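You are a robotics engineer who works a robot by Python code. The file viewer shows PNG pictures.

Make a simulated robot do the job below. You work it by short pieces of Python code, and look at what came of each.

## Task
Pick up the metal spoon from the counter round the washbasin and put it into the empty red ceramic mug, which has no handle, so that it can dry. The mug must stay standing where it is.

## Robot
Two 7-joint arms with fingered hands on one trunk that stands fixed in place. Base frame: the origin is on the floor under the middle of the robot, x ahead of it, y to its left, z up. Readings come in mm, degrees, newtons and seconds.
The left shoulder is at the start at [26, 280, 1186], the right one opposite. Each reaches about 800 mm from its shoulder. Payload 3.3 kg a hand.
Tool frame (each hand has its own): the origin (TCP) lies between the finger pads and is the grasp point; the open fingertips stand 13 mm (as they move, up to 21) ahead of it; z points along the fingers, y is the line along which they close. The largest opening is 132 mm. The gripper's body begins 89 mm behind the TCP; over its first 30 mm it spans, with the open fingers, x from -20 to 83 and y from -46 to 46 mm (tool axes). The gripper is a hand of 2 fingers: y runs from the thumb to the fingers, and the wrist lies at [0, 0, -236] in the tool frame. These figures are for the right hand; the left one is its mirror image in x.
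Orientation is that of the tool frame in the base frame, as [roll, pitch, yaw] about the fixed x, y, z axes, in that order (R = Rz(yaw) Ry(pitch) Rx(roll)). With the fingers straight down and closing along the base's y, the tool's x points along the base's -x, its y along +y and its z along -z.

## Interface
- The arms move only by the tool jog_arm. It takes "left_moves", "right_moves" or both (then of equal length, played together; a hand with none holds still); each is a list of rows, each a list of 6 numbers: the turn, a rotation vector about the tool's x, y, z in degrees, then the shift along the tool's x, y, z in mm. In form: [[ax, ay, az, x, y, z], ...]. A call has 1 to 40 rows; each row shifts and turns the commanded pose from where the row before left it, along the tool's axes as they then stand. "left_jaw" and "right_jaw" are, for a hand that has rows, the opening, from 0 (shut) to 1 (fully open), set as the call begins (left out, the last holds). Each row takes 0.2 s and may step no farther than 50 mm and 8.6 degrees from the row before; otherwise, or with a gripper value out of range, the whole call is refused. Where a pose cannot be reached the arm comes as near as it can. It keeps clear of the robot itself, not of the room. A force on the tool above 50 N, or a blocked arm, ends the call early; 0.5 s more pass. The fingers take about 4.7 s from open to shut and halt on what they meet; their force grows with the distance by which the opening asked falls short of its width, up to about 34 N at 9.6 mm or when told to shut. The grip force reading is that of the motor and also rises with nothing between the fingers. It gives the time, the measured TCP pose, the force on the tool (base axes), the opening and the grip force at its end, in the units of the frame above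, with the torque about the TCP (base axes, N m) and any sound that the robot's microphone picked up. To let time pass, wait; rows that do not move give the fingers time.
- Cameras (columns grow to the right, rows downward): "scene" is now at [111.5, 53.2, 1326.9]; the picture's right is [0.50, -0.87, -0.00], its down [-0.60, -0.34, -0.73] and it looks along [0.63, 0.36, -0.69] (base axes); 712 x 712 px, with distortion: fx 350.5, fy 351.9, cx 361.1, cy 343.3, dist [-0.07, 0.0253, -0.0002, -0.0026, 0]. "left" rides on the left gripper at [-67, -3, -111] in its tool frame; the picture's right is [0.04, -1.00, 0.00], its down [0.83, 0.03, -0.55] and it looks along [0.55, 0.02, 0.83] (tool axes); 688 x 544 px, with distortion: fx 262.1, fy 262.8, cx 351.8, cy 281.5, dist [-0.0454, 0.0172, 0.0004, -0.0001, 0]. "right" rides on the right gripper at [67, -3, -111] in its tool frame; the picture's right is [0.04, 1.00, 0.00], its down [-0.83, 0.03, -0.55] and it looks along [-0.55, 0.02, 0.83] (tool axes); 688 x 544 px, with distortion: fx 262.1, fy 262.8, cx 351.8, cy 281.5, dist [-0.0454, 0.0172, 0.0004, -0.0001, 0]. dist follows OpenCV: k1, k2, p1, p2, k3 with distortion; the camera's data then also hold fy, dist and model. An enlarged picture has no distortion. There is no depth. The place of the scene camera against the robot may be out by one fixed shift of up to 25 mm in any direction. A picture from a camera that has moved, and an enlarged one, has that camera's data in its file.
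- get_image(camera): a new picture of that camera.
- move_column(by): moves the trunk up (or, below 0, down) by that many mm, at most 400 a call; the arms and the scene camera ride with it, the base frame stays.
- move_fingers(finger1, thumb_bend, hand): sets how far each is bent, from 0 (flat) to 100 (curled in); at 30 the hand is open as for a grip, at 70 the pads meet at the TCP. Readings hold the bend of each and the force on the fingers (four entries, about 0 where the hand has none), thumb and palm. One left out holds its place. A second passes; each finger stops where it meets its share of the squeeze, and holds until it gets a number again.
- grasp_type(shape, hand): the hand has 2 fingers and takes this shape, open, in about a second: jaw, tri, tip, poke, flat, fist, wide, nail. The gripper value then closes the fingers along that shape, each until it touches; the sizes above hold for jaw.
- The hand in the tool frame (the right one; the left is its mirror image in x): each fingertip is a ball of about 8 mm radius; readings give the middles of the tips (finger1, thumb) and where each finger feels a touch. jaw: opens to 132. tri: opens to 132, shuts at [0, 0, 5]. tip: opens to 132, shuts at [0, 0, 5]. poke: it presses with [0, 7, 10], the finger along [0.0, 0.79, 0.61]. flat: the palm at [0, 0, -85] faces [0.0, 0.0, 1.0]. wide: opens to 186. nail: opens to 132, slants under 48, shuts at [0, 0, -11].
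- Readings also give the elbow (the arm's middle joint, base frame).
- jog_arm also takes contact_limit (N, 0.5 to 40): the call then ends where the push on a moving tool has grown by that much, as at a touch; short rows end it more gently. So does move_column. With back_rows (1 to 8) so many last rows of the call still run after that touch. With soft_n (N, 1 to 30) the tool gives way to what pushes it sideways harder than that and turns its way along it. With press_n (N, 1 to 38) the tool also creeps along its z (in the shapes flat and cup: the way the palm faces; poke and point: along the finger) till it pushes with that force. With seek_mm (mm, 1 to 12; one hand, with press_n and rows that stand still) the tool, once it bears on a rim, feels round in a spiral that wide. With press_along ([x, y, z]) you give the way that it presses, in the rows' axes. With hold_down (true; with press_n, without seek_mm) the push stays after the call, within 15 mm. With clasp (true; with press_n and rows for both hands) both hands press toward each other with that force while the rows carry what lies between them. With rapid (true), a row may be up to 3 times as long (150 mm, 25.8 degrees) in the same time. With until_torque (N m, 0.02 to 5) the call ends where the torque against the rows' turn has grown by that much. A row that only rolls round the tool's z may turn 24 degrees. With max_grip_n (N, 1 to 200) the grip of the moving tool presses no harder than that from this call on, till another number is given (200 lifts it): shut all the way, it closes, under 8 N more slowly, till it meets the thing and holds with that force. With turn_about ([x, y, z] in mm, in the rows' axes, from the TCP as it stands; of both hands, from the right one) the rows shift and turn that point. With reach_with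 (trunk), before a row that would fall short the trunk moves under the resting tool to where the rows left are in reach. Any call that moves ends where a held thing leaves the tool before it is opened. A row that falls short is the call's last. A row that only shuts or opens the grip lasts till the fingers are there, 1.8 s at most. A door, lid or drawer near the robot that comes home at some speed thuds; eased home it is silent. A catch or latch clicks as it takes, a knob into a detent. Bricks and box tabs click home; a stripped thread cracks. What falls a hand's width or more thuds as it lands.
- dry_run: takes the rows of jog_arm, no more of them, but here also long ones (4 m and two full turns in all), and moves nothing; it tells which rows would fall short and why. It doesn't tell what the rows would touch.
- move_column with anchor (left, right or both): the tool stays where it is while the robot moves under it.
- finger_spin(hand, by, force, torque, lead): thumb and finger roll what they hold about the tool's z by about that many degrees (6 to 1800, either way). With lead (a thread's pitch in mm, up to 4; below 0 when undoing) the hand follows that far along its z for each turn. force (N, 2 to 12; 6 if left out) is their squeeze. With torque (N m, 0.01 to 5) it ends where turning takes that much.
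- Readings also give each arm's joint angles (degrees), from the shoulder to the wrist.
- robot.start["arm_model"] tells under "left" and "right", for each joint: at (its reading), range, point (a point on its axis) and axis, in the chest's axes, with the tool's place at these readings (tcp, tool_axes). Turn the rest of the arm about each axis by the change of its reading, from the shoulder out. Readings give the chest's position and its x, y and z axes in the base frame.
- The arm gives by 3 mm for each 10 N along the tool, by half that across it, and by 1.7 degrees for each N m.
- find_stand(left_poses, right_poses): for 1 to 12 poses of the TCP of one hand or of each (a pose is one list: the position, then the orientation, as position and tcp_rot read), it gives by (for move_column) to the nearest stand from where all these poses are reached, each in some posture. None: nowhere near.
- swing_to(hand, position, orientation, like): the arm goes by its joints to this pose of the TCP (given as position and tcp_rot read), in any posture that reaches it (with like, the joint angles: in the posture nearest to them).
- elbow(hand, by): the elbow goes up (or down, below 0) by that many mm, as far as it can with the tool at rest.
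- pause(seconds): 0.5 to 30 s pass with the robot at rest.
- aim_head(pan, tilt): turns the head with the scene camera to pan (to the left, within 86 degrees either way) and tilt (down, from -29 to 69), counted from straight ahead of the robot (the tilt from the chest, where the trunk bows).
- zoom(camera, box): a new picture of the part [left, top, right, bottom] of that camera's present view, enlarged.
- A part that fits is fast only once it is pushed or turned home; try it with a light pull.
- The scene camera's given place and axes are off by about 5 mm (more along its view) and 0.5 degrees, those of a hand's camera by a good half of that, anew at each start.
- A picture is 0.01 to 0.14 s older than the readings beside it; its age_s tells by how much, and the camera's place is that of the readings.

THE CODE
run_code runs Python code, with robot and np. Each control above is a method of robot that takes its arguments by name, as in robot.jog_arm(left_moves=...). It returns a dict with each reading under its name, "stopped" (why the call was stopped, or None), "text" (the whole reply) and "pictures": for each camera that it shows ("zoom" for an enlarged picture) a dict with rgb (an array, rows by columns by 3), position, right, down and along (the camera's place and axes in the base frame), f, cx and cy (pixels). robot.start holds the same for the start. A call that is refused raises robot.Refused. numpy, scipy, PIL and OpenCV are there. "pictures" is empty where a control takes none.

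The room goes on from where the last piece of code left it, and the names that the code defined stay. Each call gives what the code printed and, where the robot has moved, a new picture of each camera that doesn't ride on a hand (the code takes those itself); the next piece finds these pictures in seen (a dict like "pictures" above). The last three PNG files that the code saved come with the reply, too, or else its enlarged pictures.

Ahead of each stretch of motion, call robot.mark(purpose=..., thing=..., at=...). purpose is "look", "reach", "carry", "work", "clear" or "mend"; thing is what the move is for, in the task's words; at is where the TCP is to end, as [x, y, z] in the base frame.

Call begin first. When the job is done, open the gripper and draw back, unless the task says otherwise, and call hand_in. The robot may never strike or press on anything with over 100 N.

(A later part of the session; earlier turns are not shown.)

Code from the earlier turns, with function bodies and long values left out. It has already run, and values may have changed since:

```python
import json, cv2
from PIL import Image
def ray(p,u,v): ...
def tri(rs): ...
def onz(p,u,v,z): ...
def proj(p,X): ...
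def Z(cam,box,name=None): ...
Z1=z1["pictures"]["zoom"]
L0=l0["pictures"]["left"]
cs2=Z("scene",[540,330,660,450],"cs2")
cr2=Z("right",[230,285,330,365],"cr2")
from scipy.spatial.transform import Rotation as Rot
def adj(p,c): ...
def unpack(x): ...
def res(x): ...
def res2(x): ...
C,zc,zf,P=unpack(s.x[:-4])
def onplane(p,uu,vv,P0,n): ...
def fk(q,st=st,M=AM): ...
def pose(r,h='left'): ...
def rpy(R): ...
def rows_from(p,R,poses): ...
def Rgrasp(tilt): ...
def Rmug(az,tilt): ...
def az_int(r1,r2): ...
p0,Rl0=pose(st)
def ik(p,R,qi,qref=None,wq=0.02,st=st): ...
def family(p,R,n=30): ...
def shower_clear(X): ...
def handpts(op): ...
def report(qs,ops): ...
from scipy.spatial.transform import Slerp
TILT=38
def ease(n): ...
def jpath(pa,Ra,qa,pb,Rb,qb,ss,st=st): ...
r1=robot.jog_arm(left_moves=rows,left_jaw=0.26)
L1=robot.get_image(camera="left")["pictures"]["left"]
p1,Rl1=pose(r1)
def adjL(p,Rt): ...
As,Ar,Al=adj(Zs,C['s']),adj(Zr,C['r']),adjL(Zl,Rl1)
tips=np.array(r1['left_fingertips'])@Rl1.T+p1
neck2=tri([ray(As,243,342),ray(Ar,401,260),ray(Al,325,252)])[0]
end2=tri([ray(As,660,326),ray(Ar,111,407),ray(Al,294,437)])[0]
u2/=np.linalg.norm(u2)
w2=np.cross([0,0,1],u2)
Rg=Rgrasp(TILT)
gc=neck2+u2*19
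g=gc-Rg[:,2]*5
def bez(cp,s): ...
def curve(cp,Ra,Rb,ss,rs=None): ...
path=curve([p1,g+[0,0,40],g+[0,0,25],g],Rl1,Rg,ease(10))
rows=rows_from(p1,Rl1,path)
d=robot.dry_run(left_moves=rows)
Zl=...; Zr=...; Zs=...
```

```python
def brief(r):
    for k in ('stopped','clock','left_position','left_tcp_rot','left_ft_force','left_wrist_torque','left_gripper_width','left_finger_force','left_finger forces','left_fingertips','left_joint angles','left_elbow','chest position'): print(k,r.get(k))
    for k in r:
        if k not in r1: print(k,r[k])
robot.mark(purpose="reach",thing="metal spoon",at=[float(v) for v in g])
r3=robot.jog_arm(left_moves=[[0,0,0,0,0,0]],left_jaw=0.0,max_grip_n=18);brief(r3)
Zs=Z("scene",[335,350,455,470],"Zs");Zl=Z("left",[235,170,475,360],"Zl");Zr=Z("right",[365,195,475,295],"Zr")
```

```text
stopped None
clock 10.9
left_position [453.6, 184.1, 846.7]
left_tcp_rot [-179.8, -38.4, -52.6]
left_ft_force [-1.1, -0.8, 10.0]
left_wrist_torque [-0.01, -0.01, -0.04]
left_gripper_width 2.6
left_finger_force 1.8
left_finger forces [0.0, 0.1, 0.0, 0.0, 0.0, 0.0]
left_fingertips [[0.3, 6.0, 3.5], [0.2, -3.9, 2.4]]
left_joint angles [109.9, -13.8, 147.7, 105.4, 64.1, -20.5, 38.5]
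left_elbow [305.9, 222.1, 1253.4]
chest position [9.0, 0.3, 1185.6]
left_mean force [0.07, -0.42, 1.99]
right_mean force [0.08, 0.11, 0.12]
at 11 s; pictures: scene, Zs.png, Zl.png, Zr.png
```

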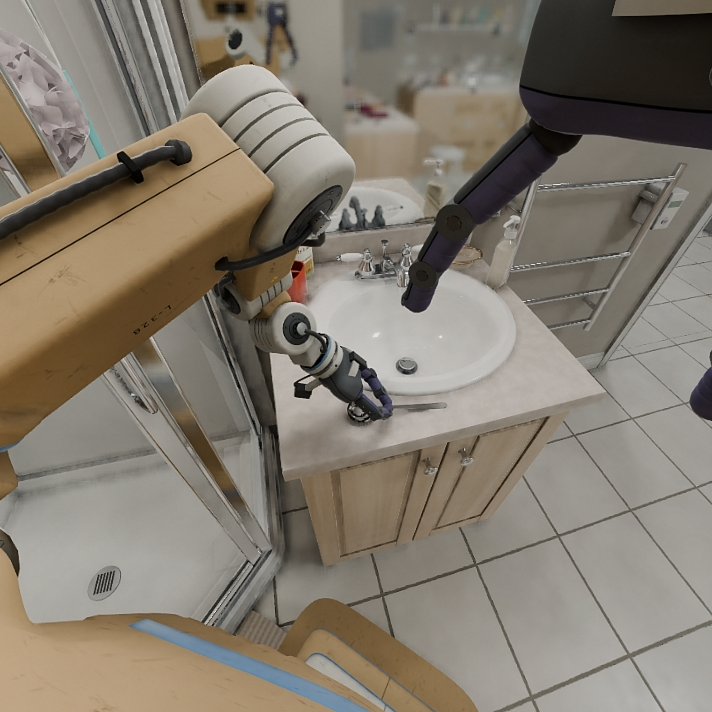

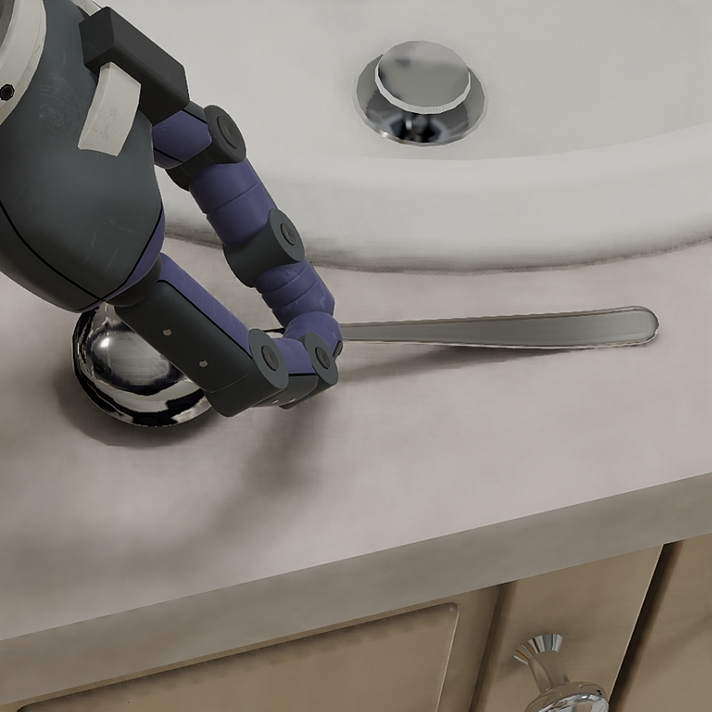

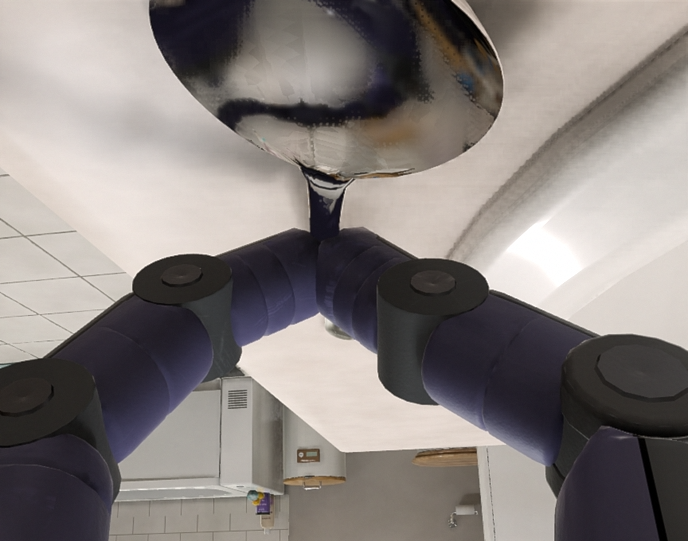

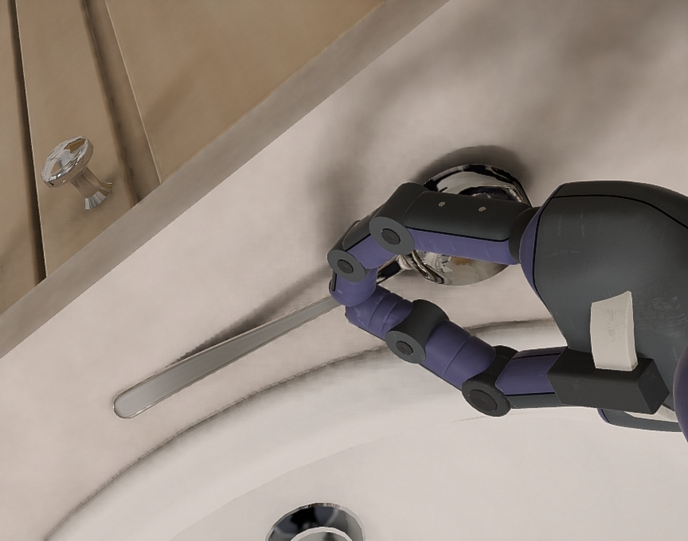

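```python
print(r3['text'])
Zs=Z("scene",[360,380,415,435],"Zs");Zl=Z("left",[300,222,400,302],"Zl");Zr=Z("right",[405,228,455,268],"Zr")
print(Zl['position'])
```

```text
clock: 10.9
left_position: [453.6, 184.1, 846.7]
left_tcp_rot: [-179.8, -38.4, -52.6]
left_ft_force: [-1.1, -0.8, 10.0]
left_mean force: [0.07, -0.42, 1.99]
left_wrist_torque: [-0.01, -0.01, -0.04]
left_gripper_width: 2.6
left_finger_force: 1.8
left_shape: jaw
left_bend: [71.0, 72.0]
left_finger forces: [0.0, 0.1, 0.0, 0.0, 0.0, 0.0]
left_fingertips: [[0.3, 6.0, 3.5], [0.2, -3.9, 2.4]]
left_joint angles: [109.9, -13.8, 147.7, 105.4, 64.1, -20.5, 38.5]
left_elbow: [305.9, 222.1, 1253.4]
right_position: [281.9, 27.0, 1214.4]
right_tcp_rot: [-179.9, -0.1, -179.9]
right_ft_force: [-0.4, 0.0, 0.5]
right_mean force: [0.08, 0.11, 0.12]
right_wrist_torque: [0.01, 0.01, -0.02]
right_gripper_width: 132.1
right_finger_force: 0.0
right_shape: jaw
right_bend: [30.0, 30.0]
right_finger forces: [0.1, 0.1, 0.0, 0.1, 0.1, 0.0]
right_fingertips: [[0.3, 73.7, 6.0], [0.4, -73.5, 5.0]]
right_joint angles: [168.5, -15.4, -132.9, 75.4, 5.6, 84.5, 144.5]
right_elbow: [105.5, -181.1, 1447.3]
left joints allow a turn about the tool's z of: [60.0, -130.0]
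trunk travel left (down, up): [-467.0, 294.0]
chest position: [9.0, 0.3, 1185.6]
chest axes: [[0.9995, -0.0001, -0.0305], [0.0, 1.0, -0.0005], [0.0305, 0.0005, 0.9995]]
head pan, tilt: [30.0, 43.3]
[381.3 281.8 892.9]
at 11 s; pictures: Zs.png, Zl.png, Zr.png
```

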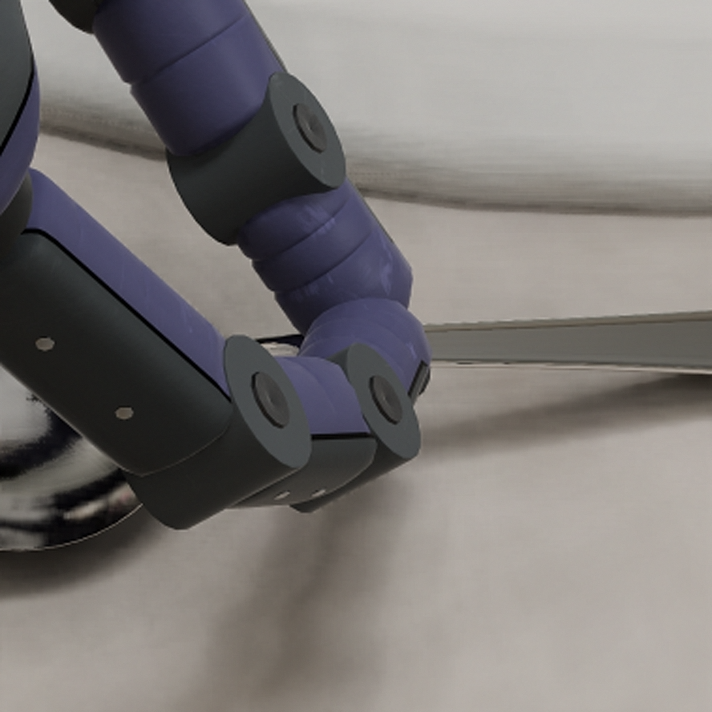

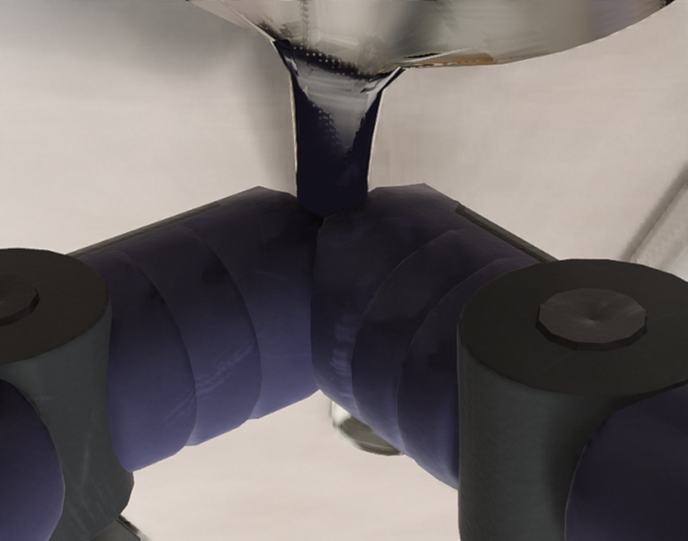

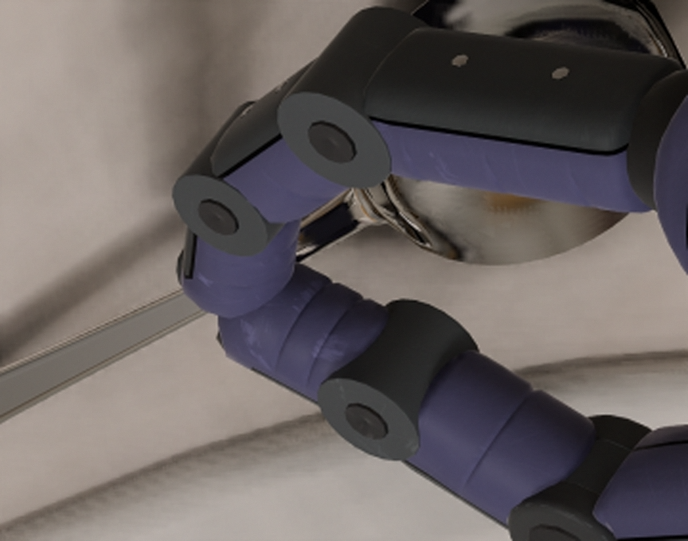

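```python
rr=robot.pause(seconds=0.5);brief(rr)
p3,Rl3=pose(rr)
Zs=Z("scene",[360,380,415,435]);Zl=Z("left",[300,222,400,302]);Zr=Z("right",[405,228,455,268])
As3,Ar3,Al3=adj(Zs,C['s']),adj(Zr,C['r']),adjL(Zl,Rl3)
tips=np.array(rr['left_fingertips'])@Rl3.T+p3;print(tips)
def draw(p,name,spheres,pts=()):
    im=p['rgb'].copy()
    for X,rad in spheres:
        c=proj(p,X)[0];dist=(X-p['position'])@p['along'];cv2.circle(im,tuple(int(v) for v in c),int(rad*p['f']/dist),(0,255,0),1);cv2.circle(im,tuple(int(v) for v in c),2,(0,255,0),-1)
    for X in pts: cv2.circle(im,tuple(int(v) for v in proj(p,X)[0]),2,(255,0,0),-1)
    Image.fromarray(im).save(name+".png")
prof=[(0,836.7),(8,839),(18,839),(29,837.7),(35,837),(48,834.5)]
hp=[np.r_[(neck2+u2*s_)[:2],z_] for s_,z_ in prof]
for p,n in((As3,'Zs'),(Al3,'Zl'),(Ar3,'Zr')): draw(p,n,[(t,8) for t in tips],hp)
print(tri([ray(Al,325,252),ray(Al3,335,62)]))
```

```text
stopped None
clock 11.4
left_position [453.7, 184.4, 846.2]
left_tcp_rot [-179.9, -38.4, -52.6]
left_ft_force [-0.6, -1.7, 8.1]
left_wrist_torque [-0.05, 0.02, 0.02]
left_gripper_width 3.2
left_finger_force 5.0
left_finger forces [7.7, 0.0, 0.0, 0.1, 5.4, 0.0]
left_fingertips [[0.3, 6.0, 3.5], [0.0, -6.3, 2.9]]
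left_joint angles [109.9, -13.8, 147.7, 105.4, 64.1, -20.5, 38.5]
left_elbow [304.4, 225.8, 1254.4]
chest position [9.2, 0.4, 1185.5]
left_mean force [0.21, -0.85, 9.6]
left_touch [[-2.6, 2.2, 6.1], [-2.3, -1.1, 5.2]]
right_mean force [-0.13, 0.09, 0.08]
[[450.4 178.8 843.6]
 [459.8 186.8 843.9]]
(array([442.2, 197.6, 836.1]), [0.1, 0.1])
at 11 s; pictures: scene, Zs.png, Zl.png, Zr.png
```

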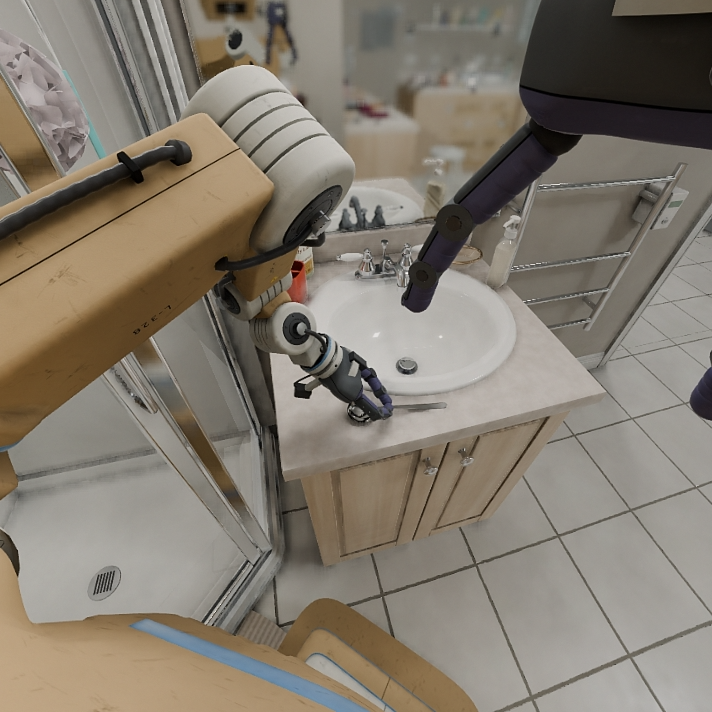

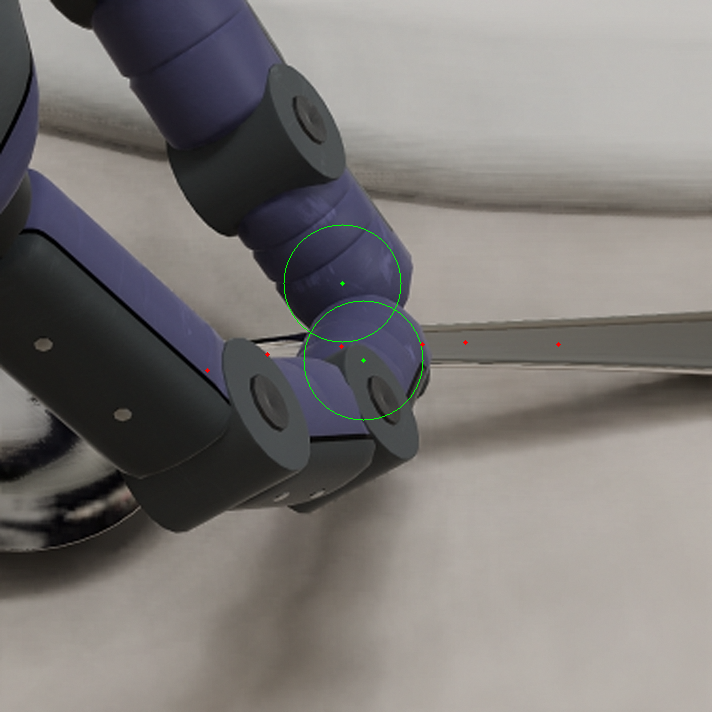

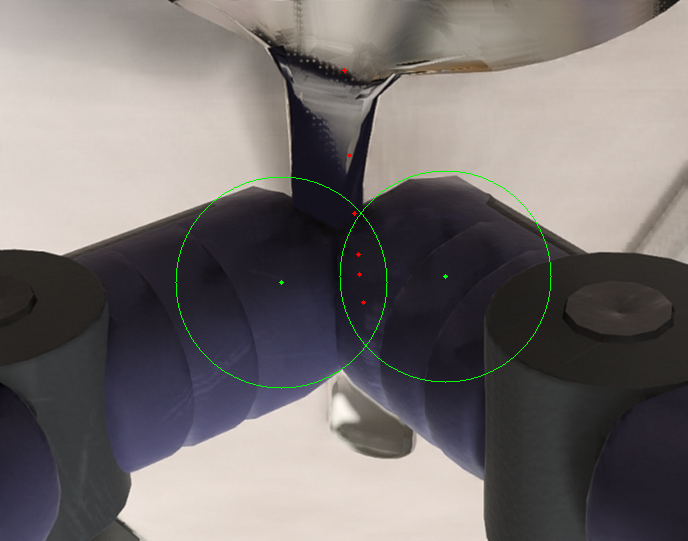

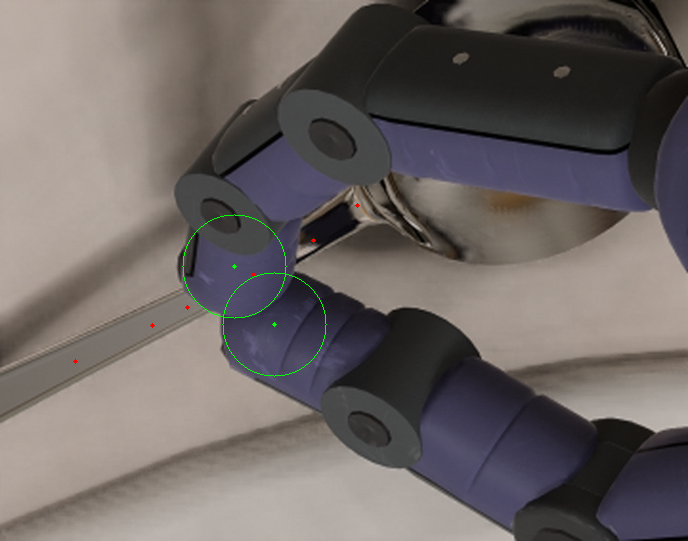

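```python
gc=neck2+u2*28;gc[2]=835.3
g2=gc-Rg[:,2]*5
robot.mark(purpose="mend",thing="metal spoon",at=[float(v) for v in g2])
r4=robot.jog_arm(left_moves=[[0,0,0,0,0,0]],left_jaw=0.125);brief(r4)
p4,Rl4=pose(r4)
Zs=Z("scene",[345,360,455,470]);Zl=Z("left",[300,222,400,302]);Zr=Z("right",[372,210,462,282])
As4,Ar4,Al4=adj(Zs,C['s']),adj(Zr,C['r']),adjL(Zl,Rl4)
tips=np.array(r4['left_fingertips'])@Rl4.T+p4;print(tips)
for p,n in((As4,'Zs'),(Al4,'Zl'),(Ar4,'Zr')): draw(p,n,[(t,8) for t in tips],hp+[end2])
```

```text
stopped None
clock 13.2
left_position [454.0, 184.6, 847.2]
left_tcp_rot [179.9, -38.4, -52.6]
left_ft_force [0.4, -0.2, 0.3]
left_wrist_torque [0.02, 0.01, -0.02]
left_gripper_width 15.8
left_finger_force 0.0
left_finger forces [0.1, 0.0, 0.0, 0.0, 0.0, 0.0]
left_fingertips [[0.2, 17.8, 4.7], [-0.5, -16.3, 4.4]]
left_joint angles [110.1, -13.8, 147.6, 105.6, 64.2, -20.3, 38.5]
left_elbow [304.5, 225.9, 1252.8]
chest position [10.4, 1.0, 1185.9]
left_mean force [-0.08, 0.2, 0.52]
right_mean force [0.21, 0.06, 0.01]
[[441.7 171.4 843.7]
 [468.4 192.6 843.4]]
at 13 s; pictures: scene, Zs.png, Zl.png, Zr.png
```

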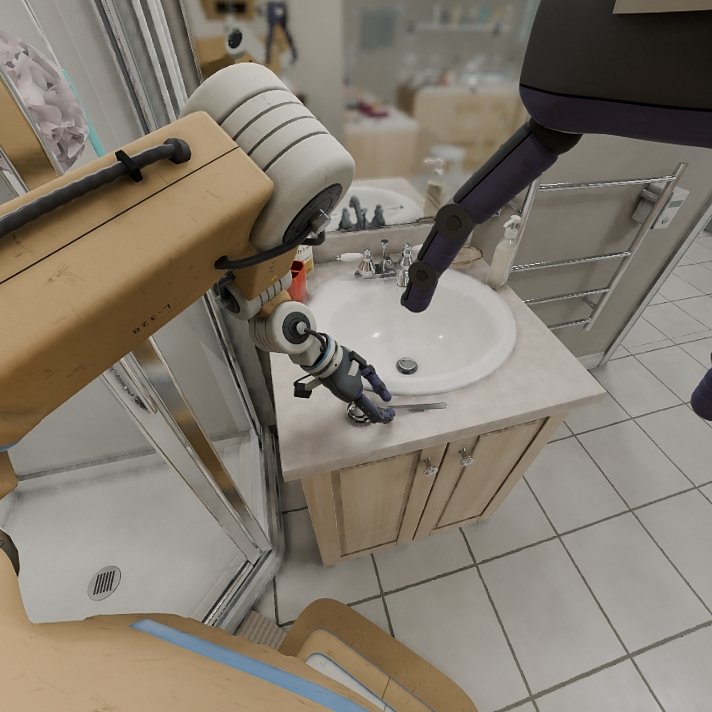

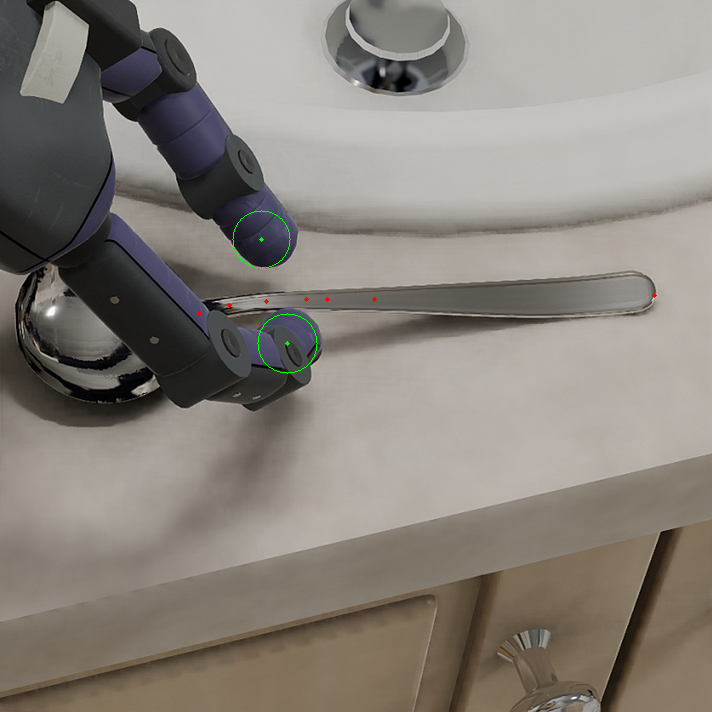

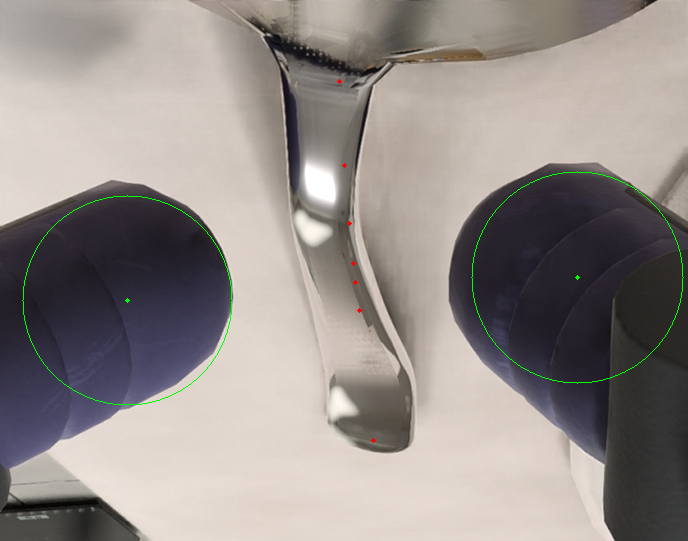

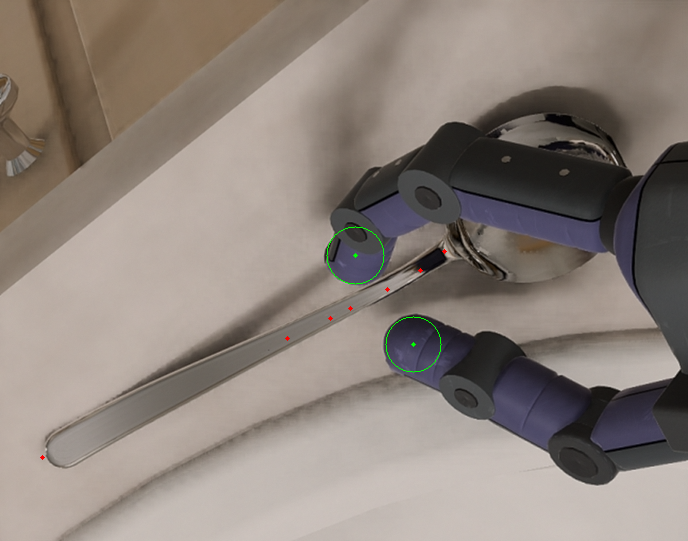

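```python
gc=neck2+u2*27;gc[2]=835.2
g2=gc-Rg[:,2]*4.7
g2=g2+Rl4[:,1]*(1.5-(g2-p4)@Rl4[:,1])
rows=rows_from(p4,Rl4,curve([p4,g2],Rl4,Rg,ease(3)))
robot.mark(purpose="mend",thing="metal spoon",at=[float(v) for v in g2])
r5=robot.jog_arm(left_moves=rows);print(g2);brief(r5)
if np.linalg.norm(pose(r5)[0]-g2)<1.5:
    r6=robot.jog_arm(left_moves=[[0,0,0,0,0,0]]*3,left_jaw=0.0,max_grip_n=6);print();brief(r6)
Zs=Z("scene",[345,360,455,470],"Zs");Zl=Z("left",[300,222,400,302],"Zl");Zr=Z("right",[372,210,462,282],"Zr")
```

```text
[456.9 178.2 838.9]
stopped None
clock 14.3
left_position [454.8, 179.6, 834.3]
left_tcp_rot [180.0, -37.6, -52.1]
left_ft_force [-0.1, 0.8, 3.3]
left_wrist_torque [0.03, 0.01, 0.05]
left_gripper_width 16.3
left_finger_force 0.0
left_finger forces [1.0, 0.0, 0.1, 0.1, 2.5, 0.0]
left_fingertips [[0.2, 17.8, 4.7], [-0.5, -16.3, 4.4]]
left_joint angles [108.3, -15.3, 147.8, 103.9, 62.6, -21.7, 41.3]
left_elbow [303.2, 218.9, 1245.8]
chest position [10.0, 1.0, 1186.0]
left_touch [[-5.5, 15.5, 14.8], [-4.8, -17.8, 13.6]]
at 14 s; pictures: scene, Zs.png, Zl.png, Zr.png
```

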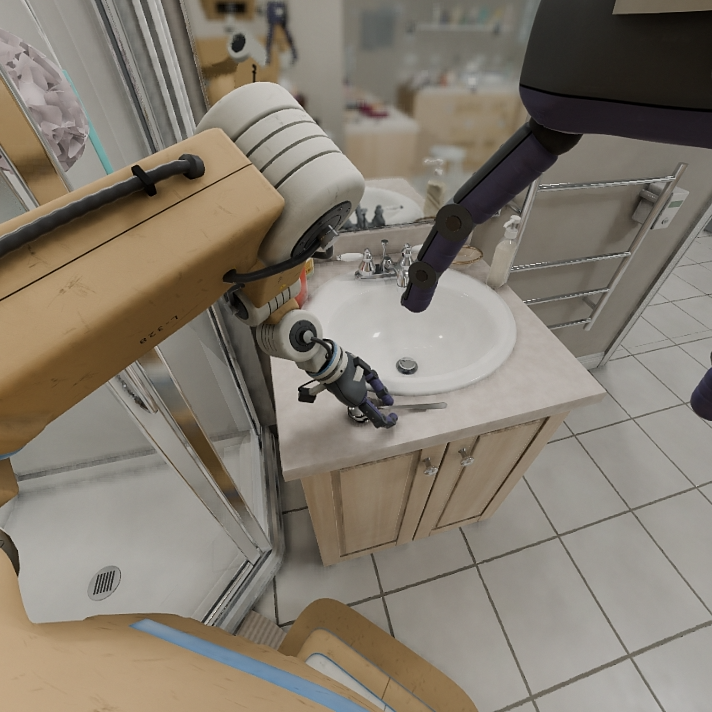

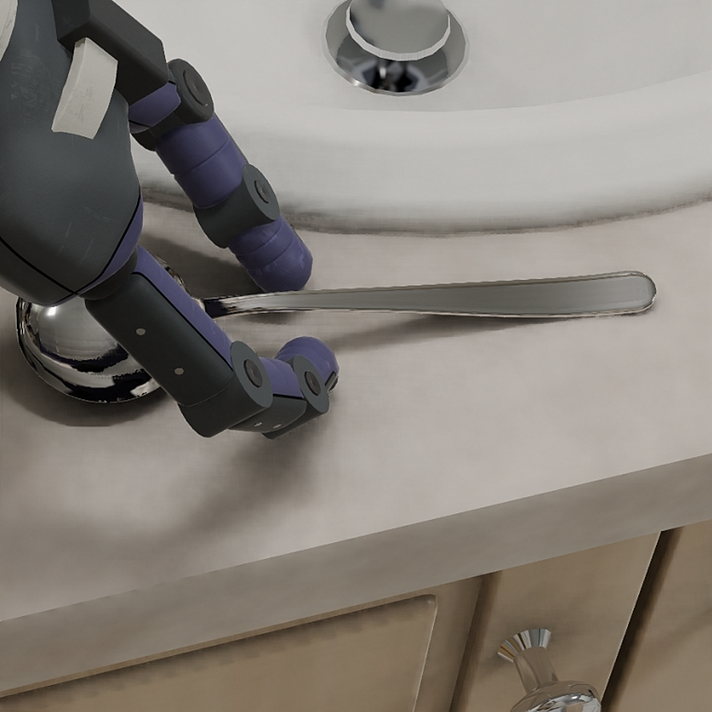

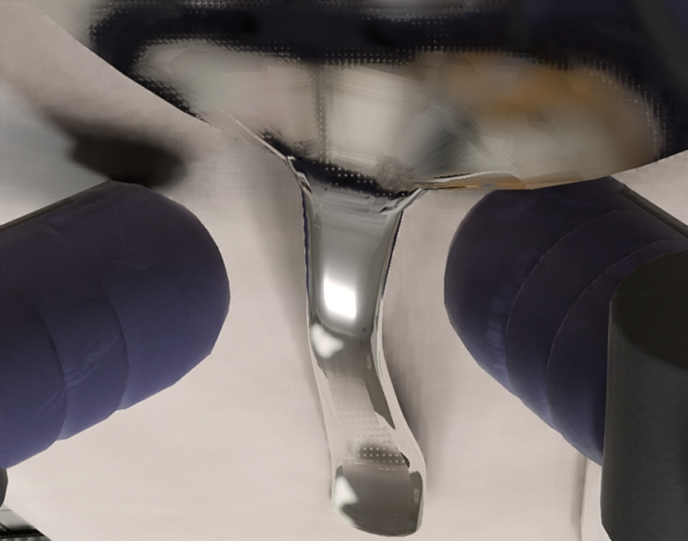

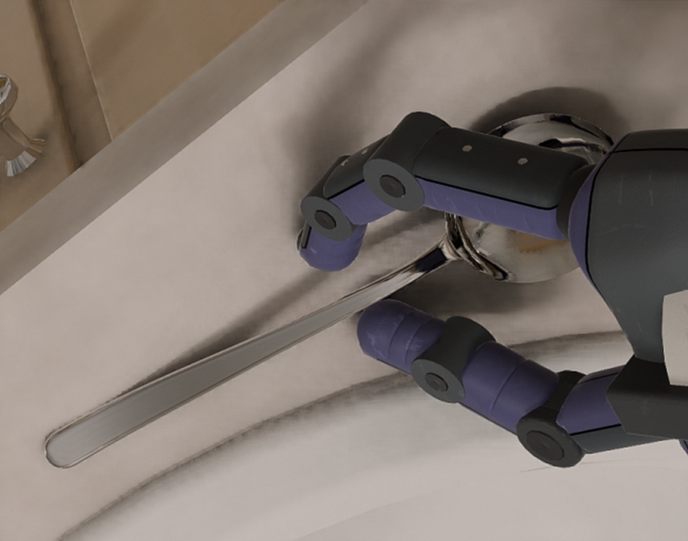

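```python
def apply_rows(p,R,rows):
    for r in rows:
        p=p+R@np.array(r[3:]);R=R@Rot.from_rotvec(np.radians(r[:3])).as_matrix()
    return p,R
pc,Rc=apply_rows(g,Rg,rows);print(pc,rpy(Rc))
g3=pc+[0,0,838.0-pc[2]]+u2*1.5
rows=rows_from(pc,Rc,[(g3,Rc)])+[[0,0,0,0,0,0]]*7
robot.mark(purpose="mend",thing="metal spoon",at=[float(v) for v in g3])
r6=robot.jog_arm(left_moves=rows,left_jaw=0.0,max_grip_n=6);brief(r6)
pc,Rc=apply_rows(pc,Rc,rows)
Zs=Z("scene",[345,360,455,470],"Zs");Zl=Z("left",[300,222,400,302],"Zl");Zr=Z("right",[372,210,462,282],"Zr")
```

```text
[455.6 178.9 833.6] [-179.9  -37.6  -52.2]
stopped None
clock 16.2
left_position [455.6, 177.2, 838.5]
left_tcp_rot [179.9, -37.6, -52.1]
left_ft_force [-0.1, 0.6, 0.9]
left_wrist_torque [0.01, 0.0, 0.01]
left_gripper_width 0.1
left_finger_force 3.4
left_finger forces [0.0, 0.1, 0.0, 0.1, 0.1, 0.1]
left_fingertips [[1.1, 6.0, 4.0], [-0.3, -7.1, 3.5]]
left_joint angles [109.0, -15.7, 147.7, 104.3, 62.7, -21.3, 41.6]
left_elbow [303.5, 218.2, 1247.0]
chest position [10.5, 0.9, 1185.9]
left_mean force [-0.05, 0.03, 0.07]
right_mean force [-0.2, -0.04, 0.01]
at 16 s; pictures: scene, Zs.png, Zl.png, Zr.png
```

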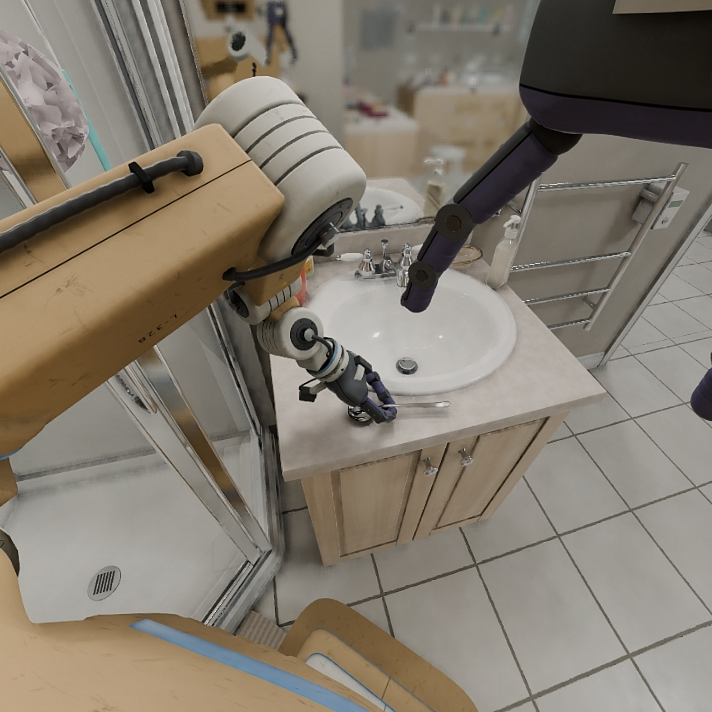

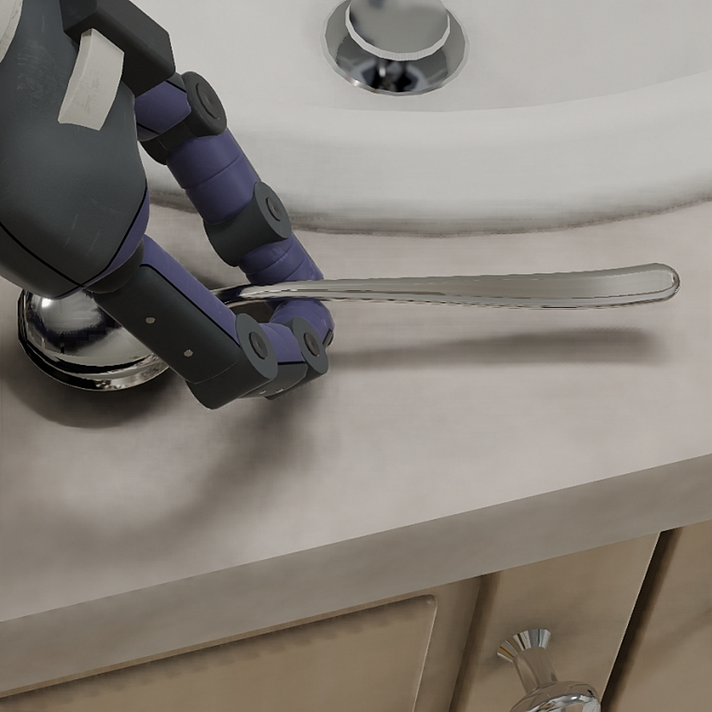

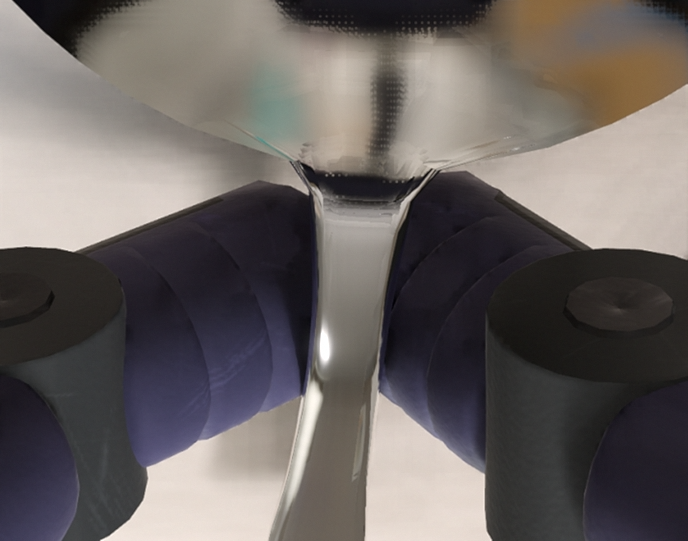

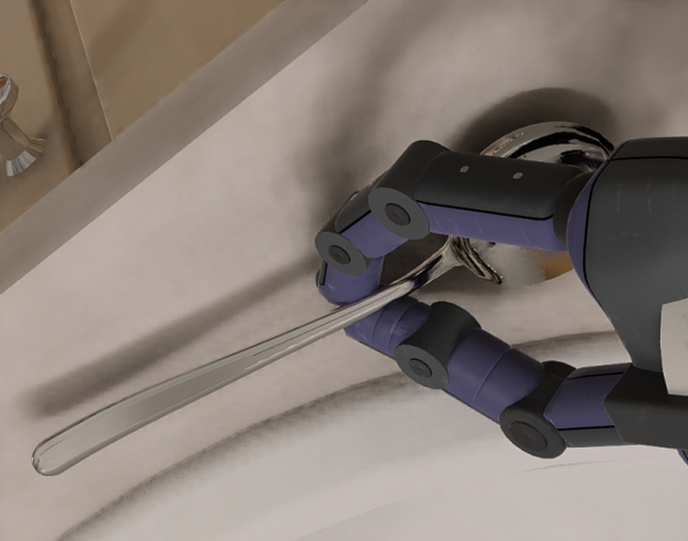

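```python
p6,Rl6=pose(r6)
As6,Ar6,Al6=adj(Zs,C['s']),adj(Zr,C['r']),adjL(Zl,Rl6)
e_rest=tri([ray(As4,655,292),ray(Ar4,46,454)]);e_now=tri([ray(As6,679,281),ray(Ar6,33,464)])
print(e_rest,e_now)
print('rest onplane',onplane(Ar4,46,454,neck2,w2),onplane(As4,655,292,neck2,w2))
L6=Z("left",[230,160,490,365],"L6")
tips6=np.array(r6['left_fingertips'])@Rl6.T+p6;print(tips6,(tips6-neck2)@u2,(tips6-neck2)@w2)
Image.fromarray(cv2.resize(cv2.convertScaleAbs(As4['rgb'][250:350,180:480],alpha=1.3),None,fx=4,fy=4,interpolation=cv2.INTER_CUBIC)).save('c1.png')
Image.fromarray(cv2.resize(cv2.convertScaleAbs(Z1['rgb'][270:390,200:500],alpha=1.3),None,fx=4,fy=4,interpolation=cv2.INTER_CUBIC)).save('c2.png')
```

```text
(array([511.8,  94.8, 836.6]), [0.0, 0.0]) (array([504.7,  89. , 854. ]), [0.0, 0.0])
rest onplane [520.7  96.8 822. ] [521.4  95.9 824.3]
[[452.9 170.9 836. ]
 [462.4 180.1 835.5]] [27.4 26. ] [-8.5  4.6]
at 16 s; pictures: L6.png, c1.png, c2.png
```

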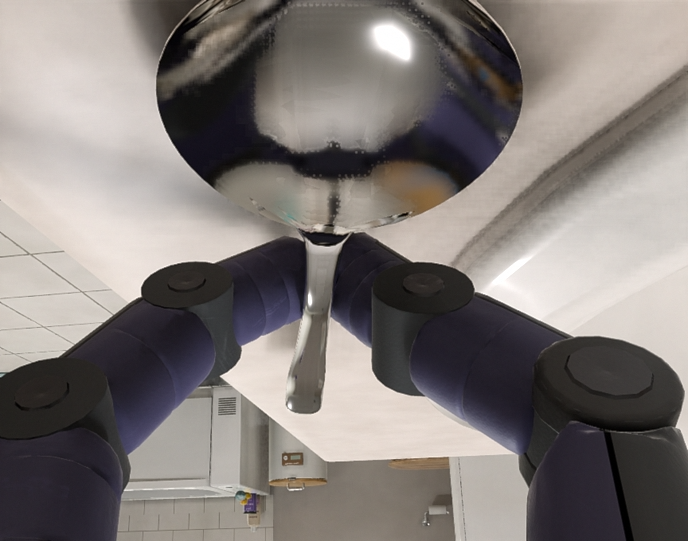

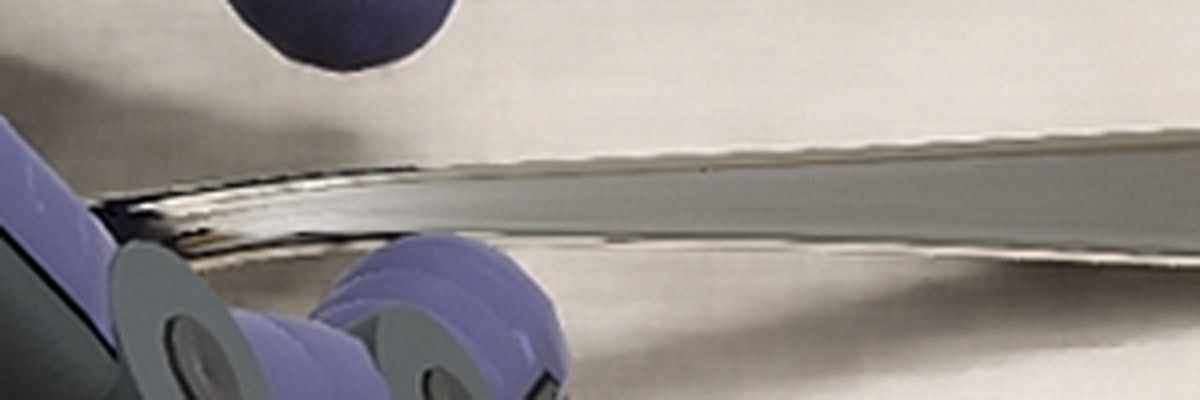

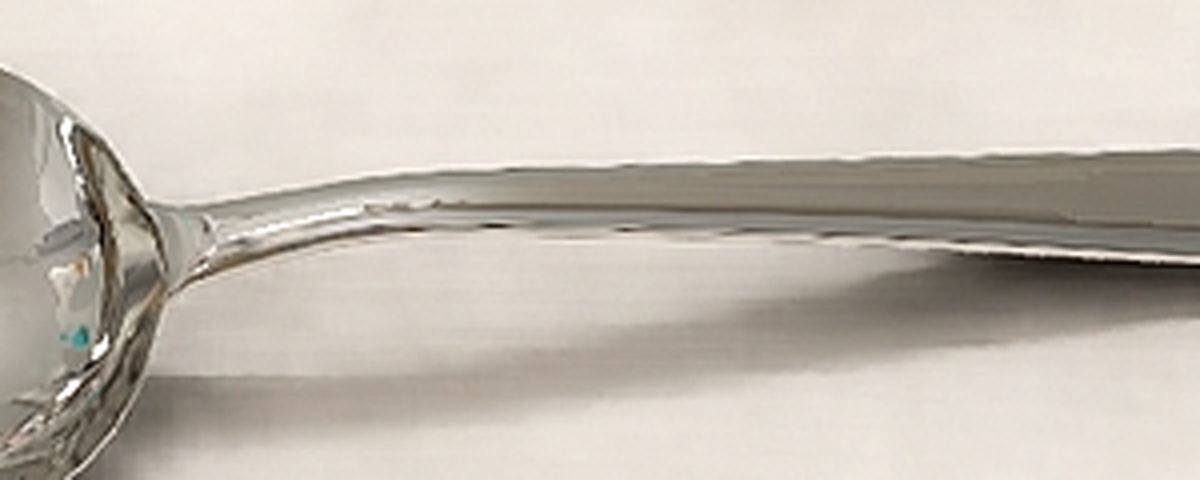

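```python
print('end now',tri([ray(As6,679,281),ray(Ar6,33,464),ray(adjL(L6,Rl6),303,411)]),'rest',tri([ray(As4,655,292),ray(Ar4,46,454),ray(Al4,372,448)]))
g4=pc+[0,0,843.1-p6[2]]-u2*11.5
rows=[[0,0,0,0,0,0]]*4+rows_from(pc,Rc,curve([pc,g4],Rc,Rc,ease(3)))
robot.mark(purpose="mend",thing="metal spoon",at=[float(v) for v in g4])
r7=robot.jog_arm(left_moves=rows,left_jaw=0.115);brief(r7)
pc,Rc=apply_rows(pc,Rc,rows)
p7,Rl7=pose(r7);tips=np.array(r7['left_fingertips'])@Rl7.T+p7;print(tips)
Zs=Z("scene",[350,375,415,440],"Zs");Zl=Z("left",[300,222,400,302],"Zl");Zr=Z("right",[402,224,462,272],"Zr")
```

```text
end now (array([514.1,  90.5, 840.7]), [1.1, 1.0, 0.2]) rest (array([520.5,  96.3, 824.2]), [0.9, 1.0, 0.2])
stopped None
clock 18.7
left_position [448.6, 186.5, 839.9]
left_tcp_rot [179.9, -37.6, -52.1]
left_ft_force [0.4, -0.2, 0.7]
left_wrist_torque [0.0, -0.02, -0.01]
left_gripper_width 14.9
left_finger_force 0.1
left_finger forces [0.0, 0.1, 0.0, 0.0, 0.0, 0.0]
left_fingertips [[0.1, 15.7, 5.5], [0.7, -16.0, 5.6]]
left_joint angles [109.4, -14.6, 146.8, 106.4, 64.4, -21.2, 38.7]
left_elbow [303.4, 220.9, 1250.2]
chest position [10.4, 1.0, 1185.9]
[[438.3 174.2 835.6]
 [463.7 193.2 835.9]]
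at 19 s; pictures: scene, Zs.png, Zl.png, Zr.png
```

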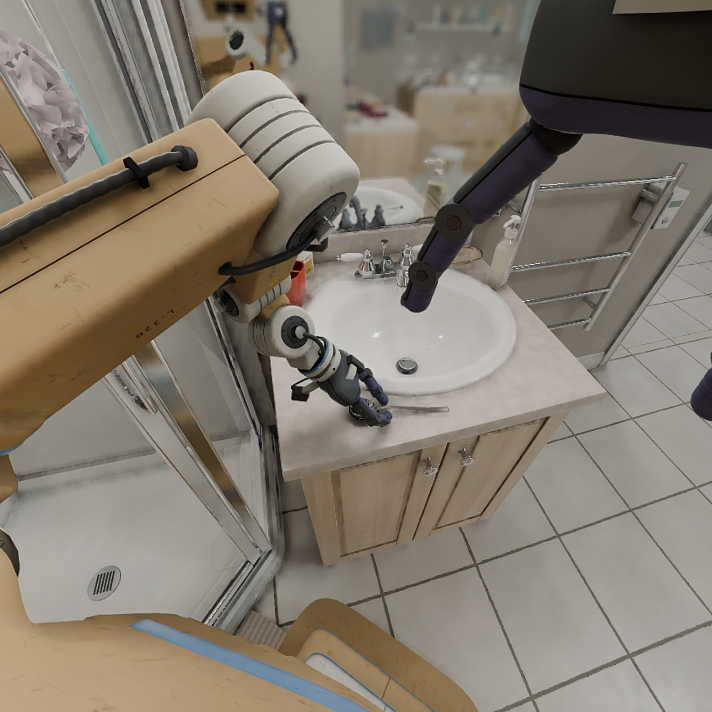

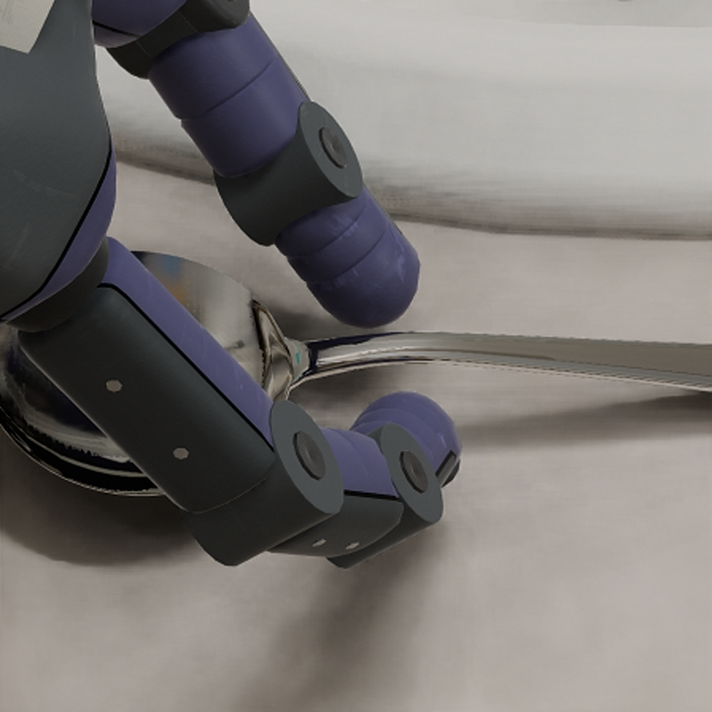

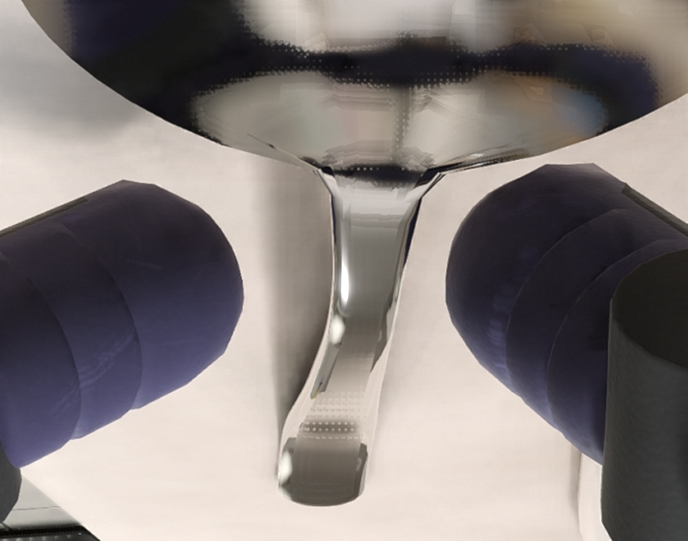

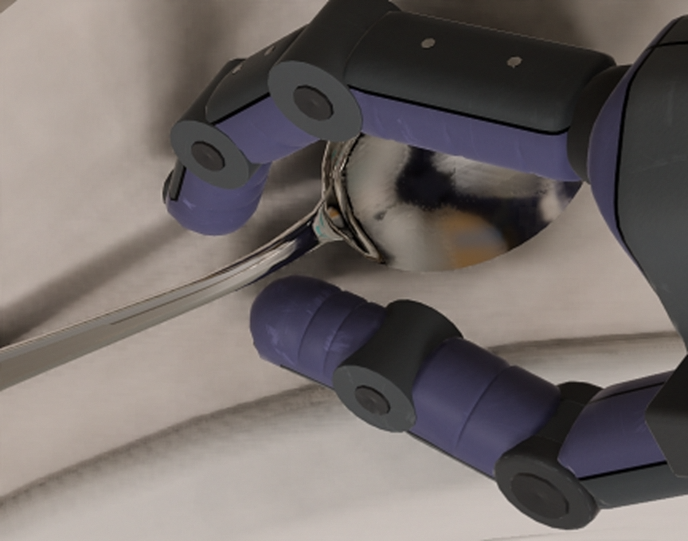

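```python
cam_off=Rl0.T@(L0['position']-p0);camR=Rl0.T@np.stack([L0['right'],L0['down'],L0['along']],1)
def now():
    L=robot.get_image(camera="left")["pictures"]["left"]
    R=Rot.from_matrix(np.stack([L['right'],L['down'],L['along']],1)@camR.T).as_matrix()
    return L['position']-R@cam_off,R
pn,Rn=now();print(pn,rpy(Rn),pc,Zl['position']-Rn@cam_off)
print('r4 settled',Al4['position']-Rl4@Rl0.T@C['l'][:3]-Rl4@cam_off,p4)
print('r3 settled',Al3['position']-Rl3@Rl0.T@C['l'][:3]-Rl3@cam_off,p3)
print('r6 settled',L6['position']-Rl6@cam_off,p6)
print('r1 settled',L1['position']-Rl1@cam_off,p1)
As7,Ar7,Al7=adj(Zs,C['s']),adj(Zr,C['r']),adjL(Zl,Rn)
print('neck',tri([ray(As7,300,361),ray(Ar7,326,224),ray(Al7,378,178)]))
print(np.array(r7['left_fingertips'])@Rn.T+pn)
```

```text
[448.8 186.2 842.4] [179.9 -37.7 -52.1] [449.5 186.9 842.6] [448.8 186.2 842.4]
r4 settled [453.1 184.4 846.7] [454.  184.6 847.2]
r3 settled [453.5 184.  847.5] [453.7 184.4 846.2]
r6 settled [457.8 177.6 837.5] [455.6 177.2 838.5]
r1 settled [417.5 189.9 896.8] [416.5 189.8 896.5]
neck (array([444. , 196.9, 837.4]), [1.2, 0.8, 0.7])
[[438.5 173.8 838.1]
 [463.9 192.8 838.4]]
at 19 s; pictures: none, as the robot has not moved
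```

```python
rows=[[0,0,0,0.8,-2.3,0.6]]+[[0,0,0,0,0,0]]*2
pc,Rc=apply_rows(pc,Rc,rows)
robot.mark(purpose="mend",thing="metal spoon",at=[float(v) for v in pc])
r8=robot.jog_arm(left_moves=rows);pn,Rn=now();print(pc,pose(r8)[0],pn)
if abs(pn[2]-842.7)<0.9:
    r9=robot.jog_arm(left_moves=[[0,0,0,0,0,0]]*6,left_jaw=0.01,max_grip_n=6);brief(r9)
Zs=Z("scene",[350,375,415,440],"Zs");Zl=Z("left",[300,222,400,302],"Zl");Zr=Z("right",[402,224,462,272],"Zr")
```

```text
[451.9 187.5 842.6] [451.5 189.3 841. ] [451.8 188.2 841.7]
at 19 s; pictures: scene, Zs.png, Zl.png, Zr.png
```

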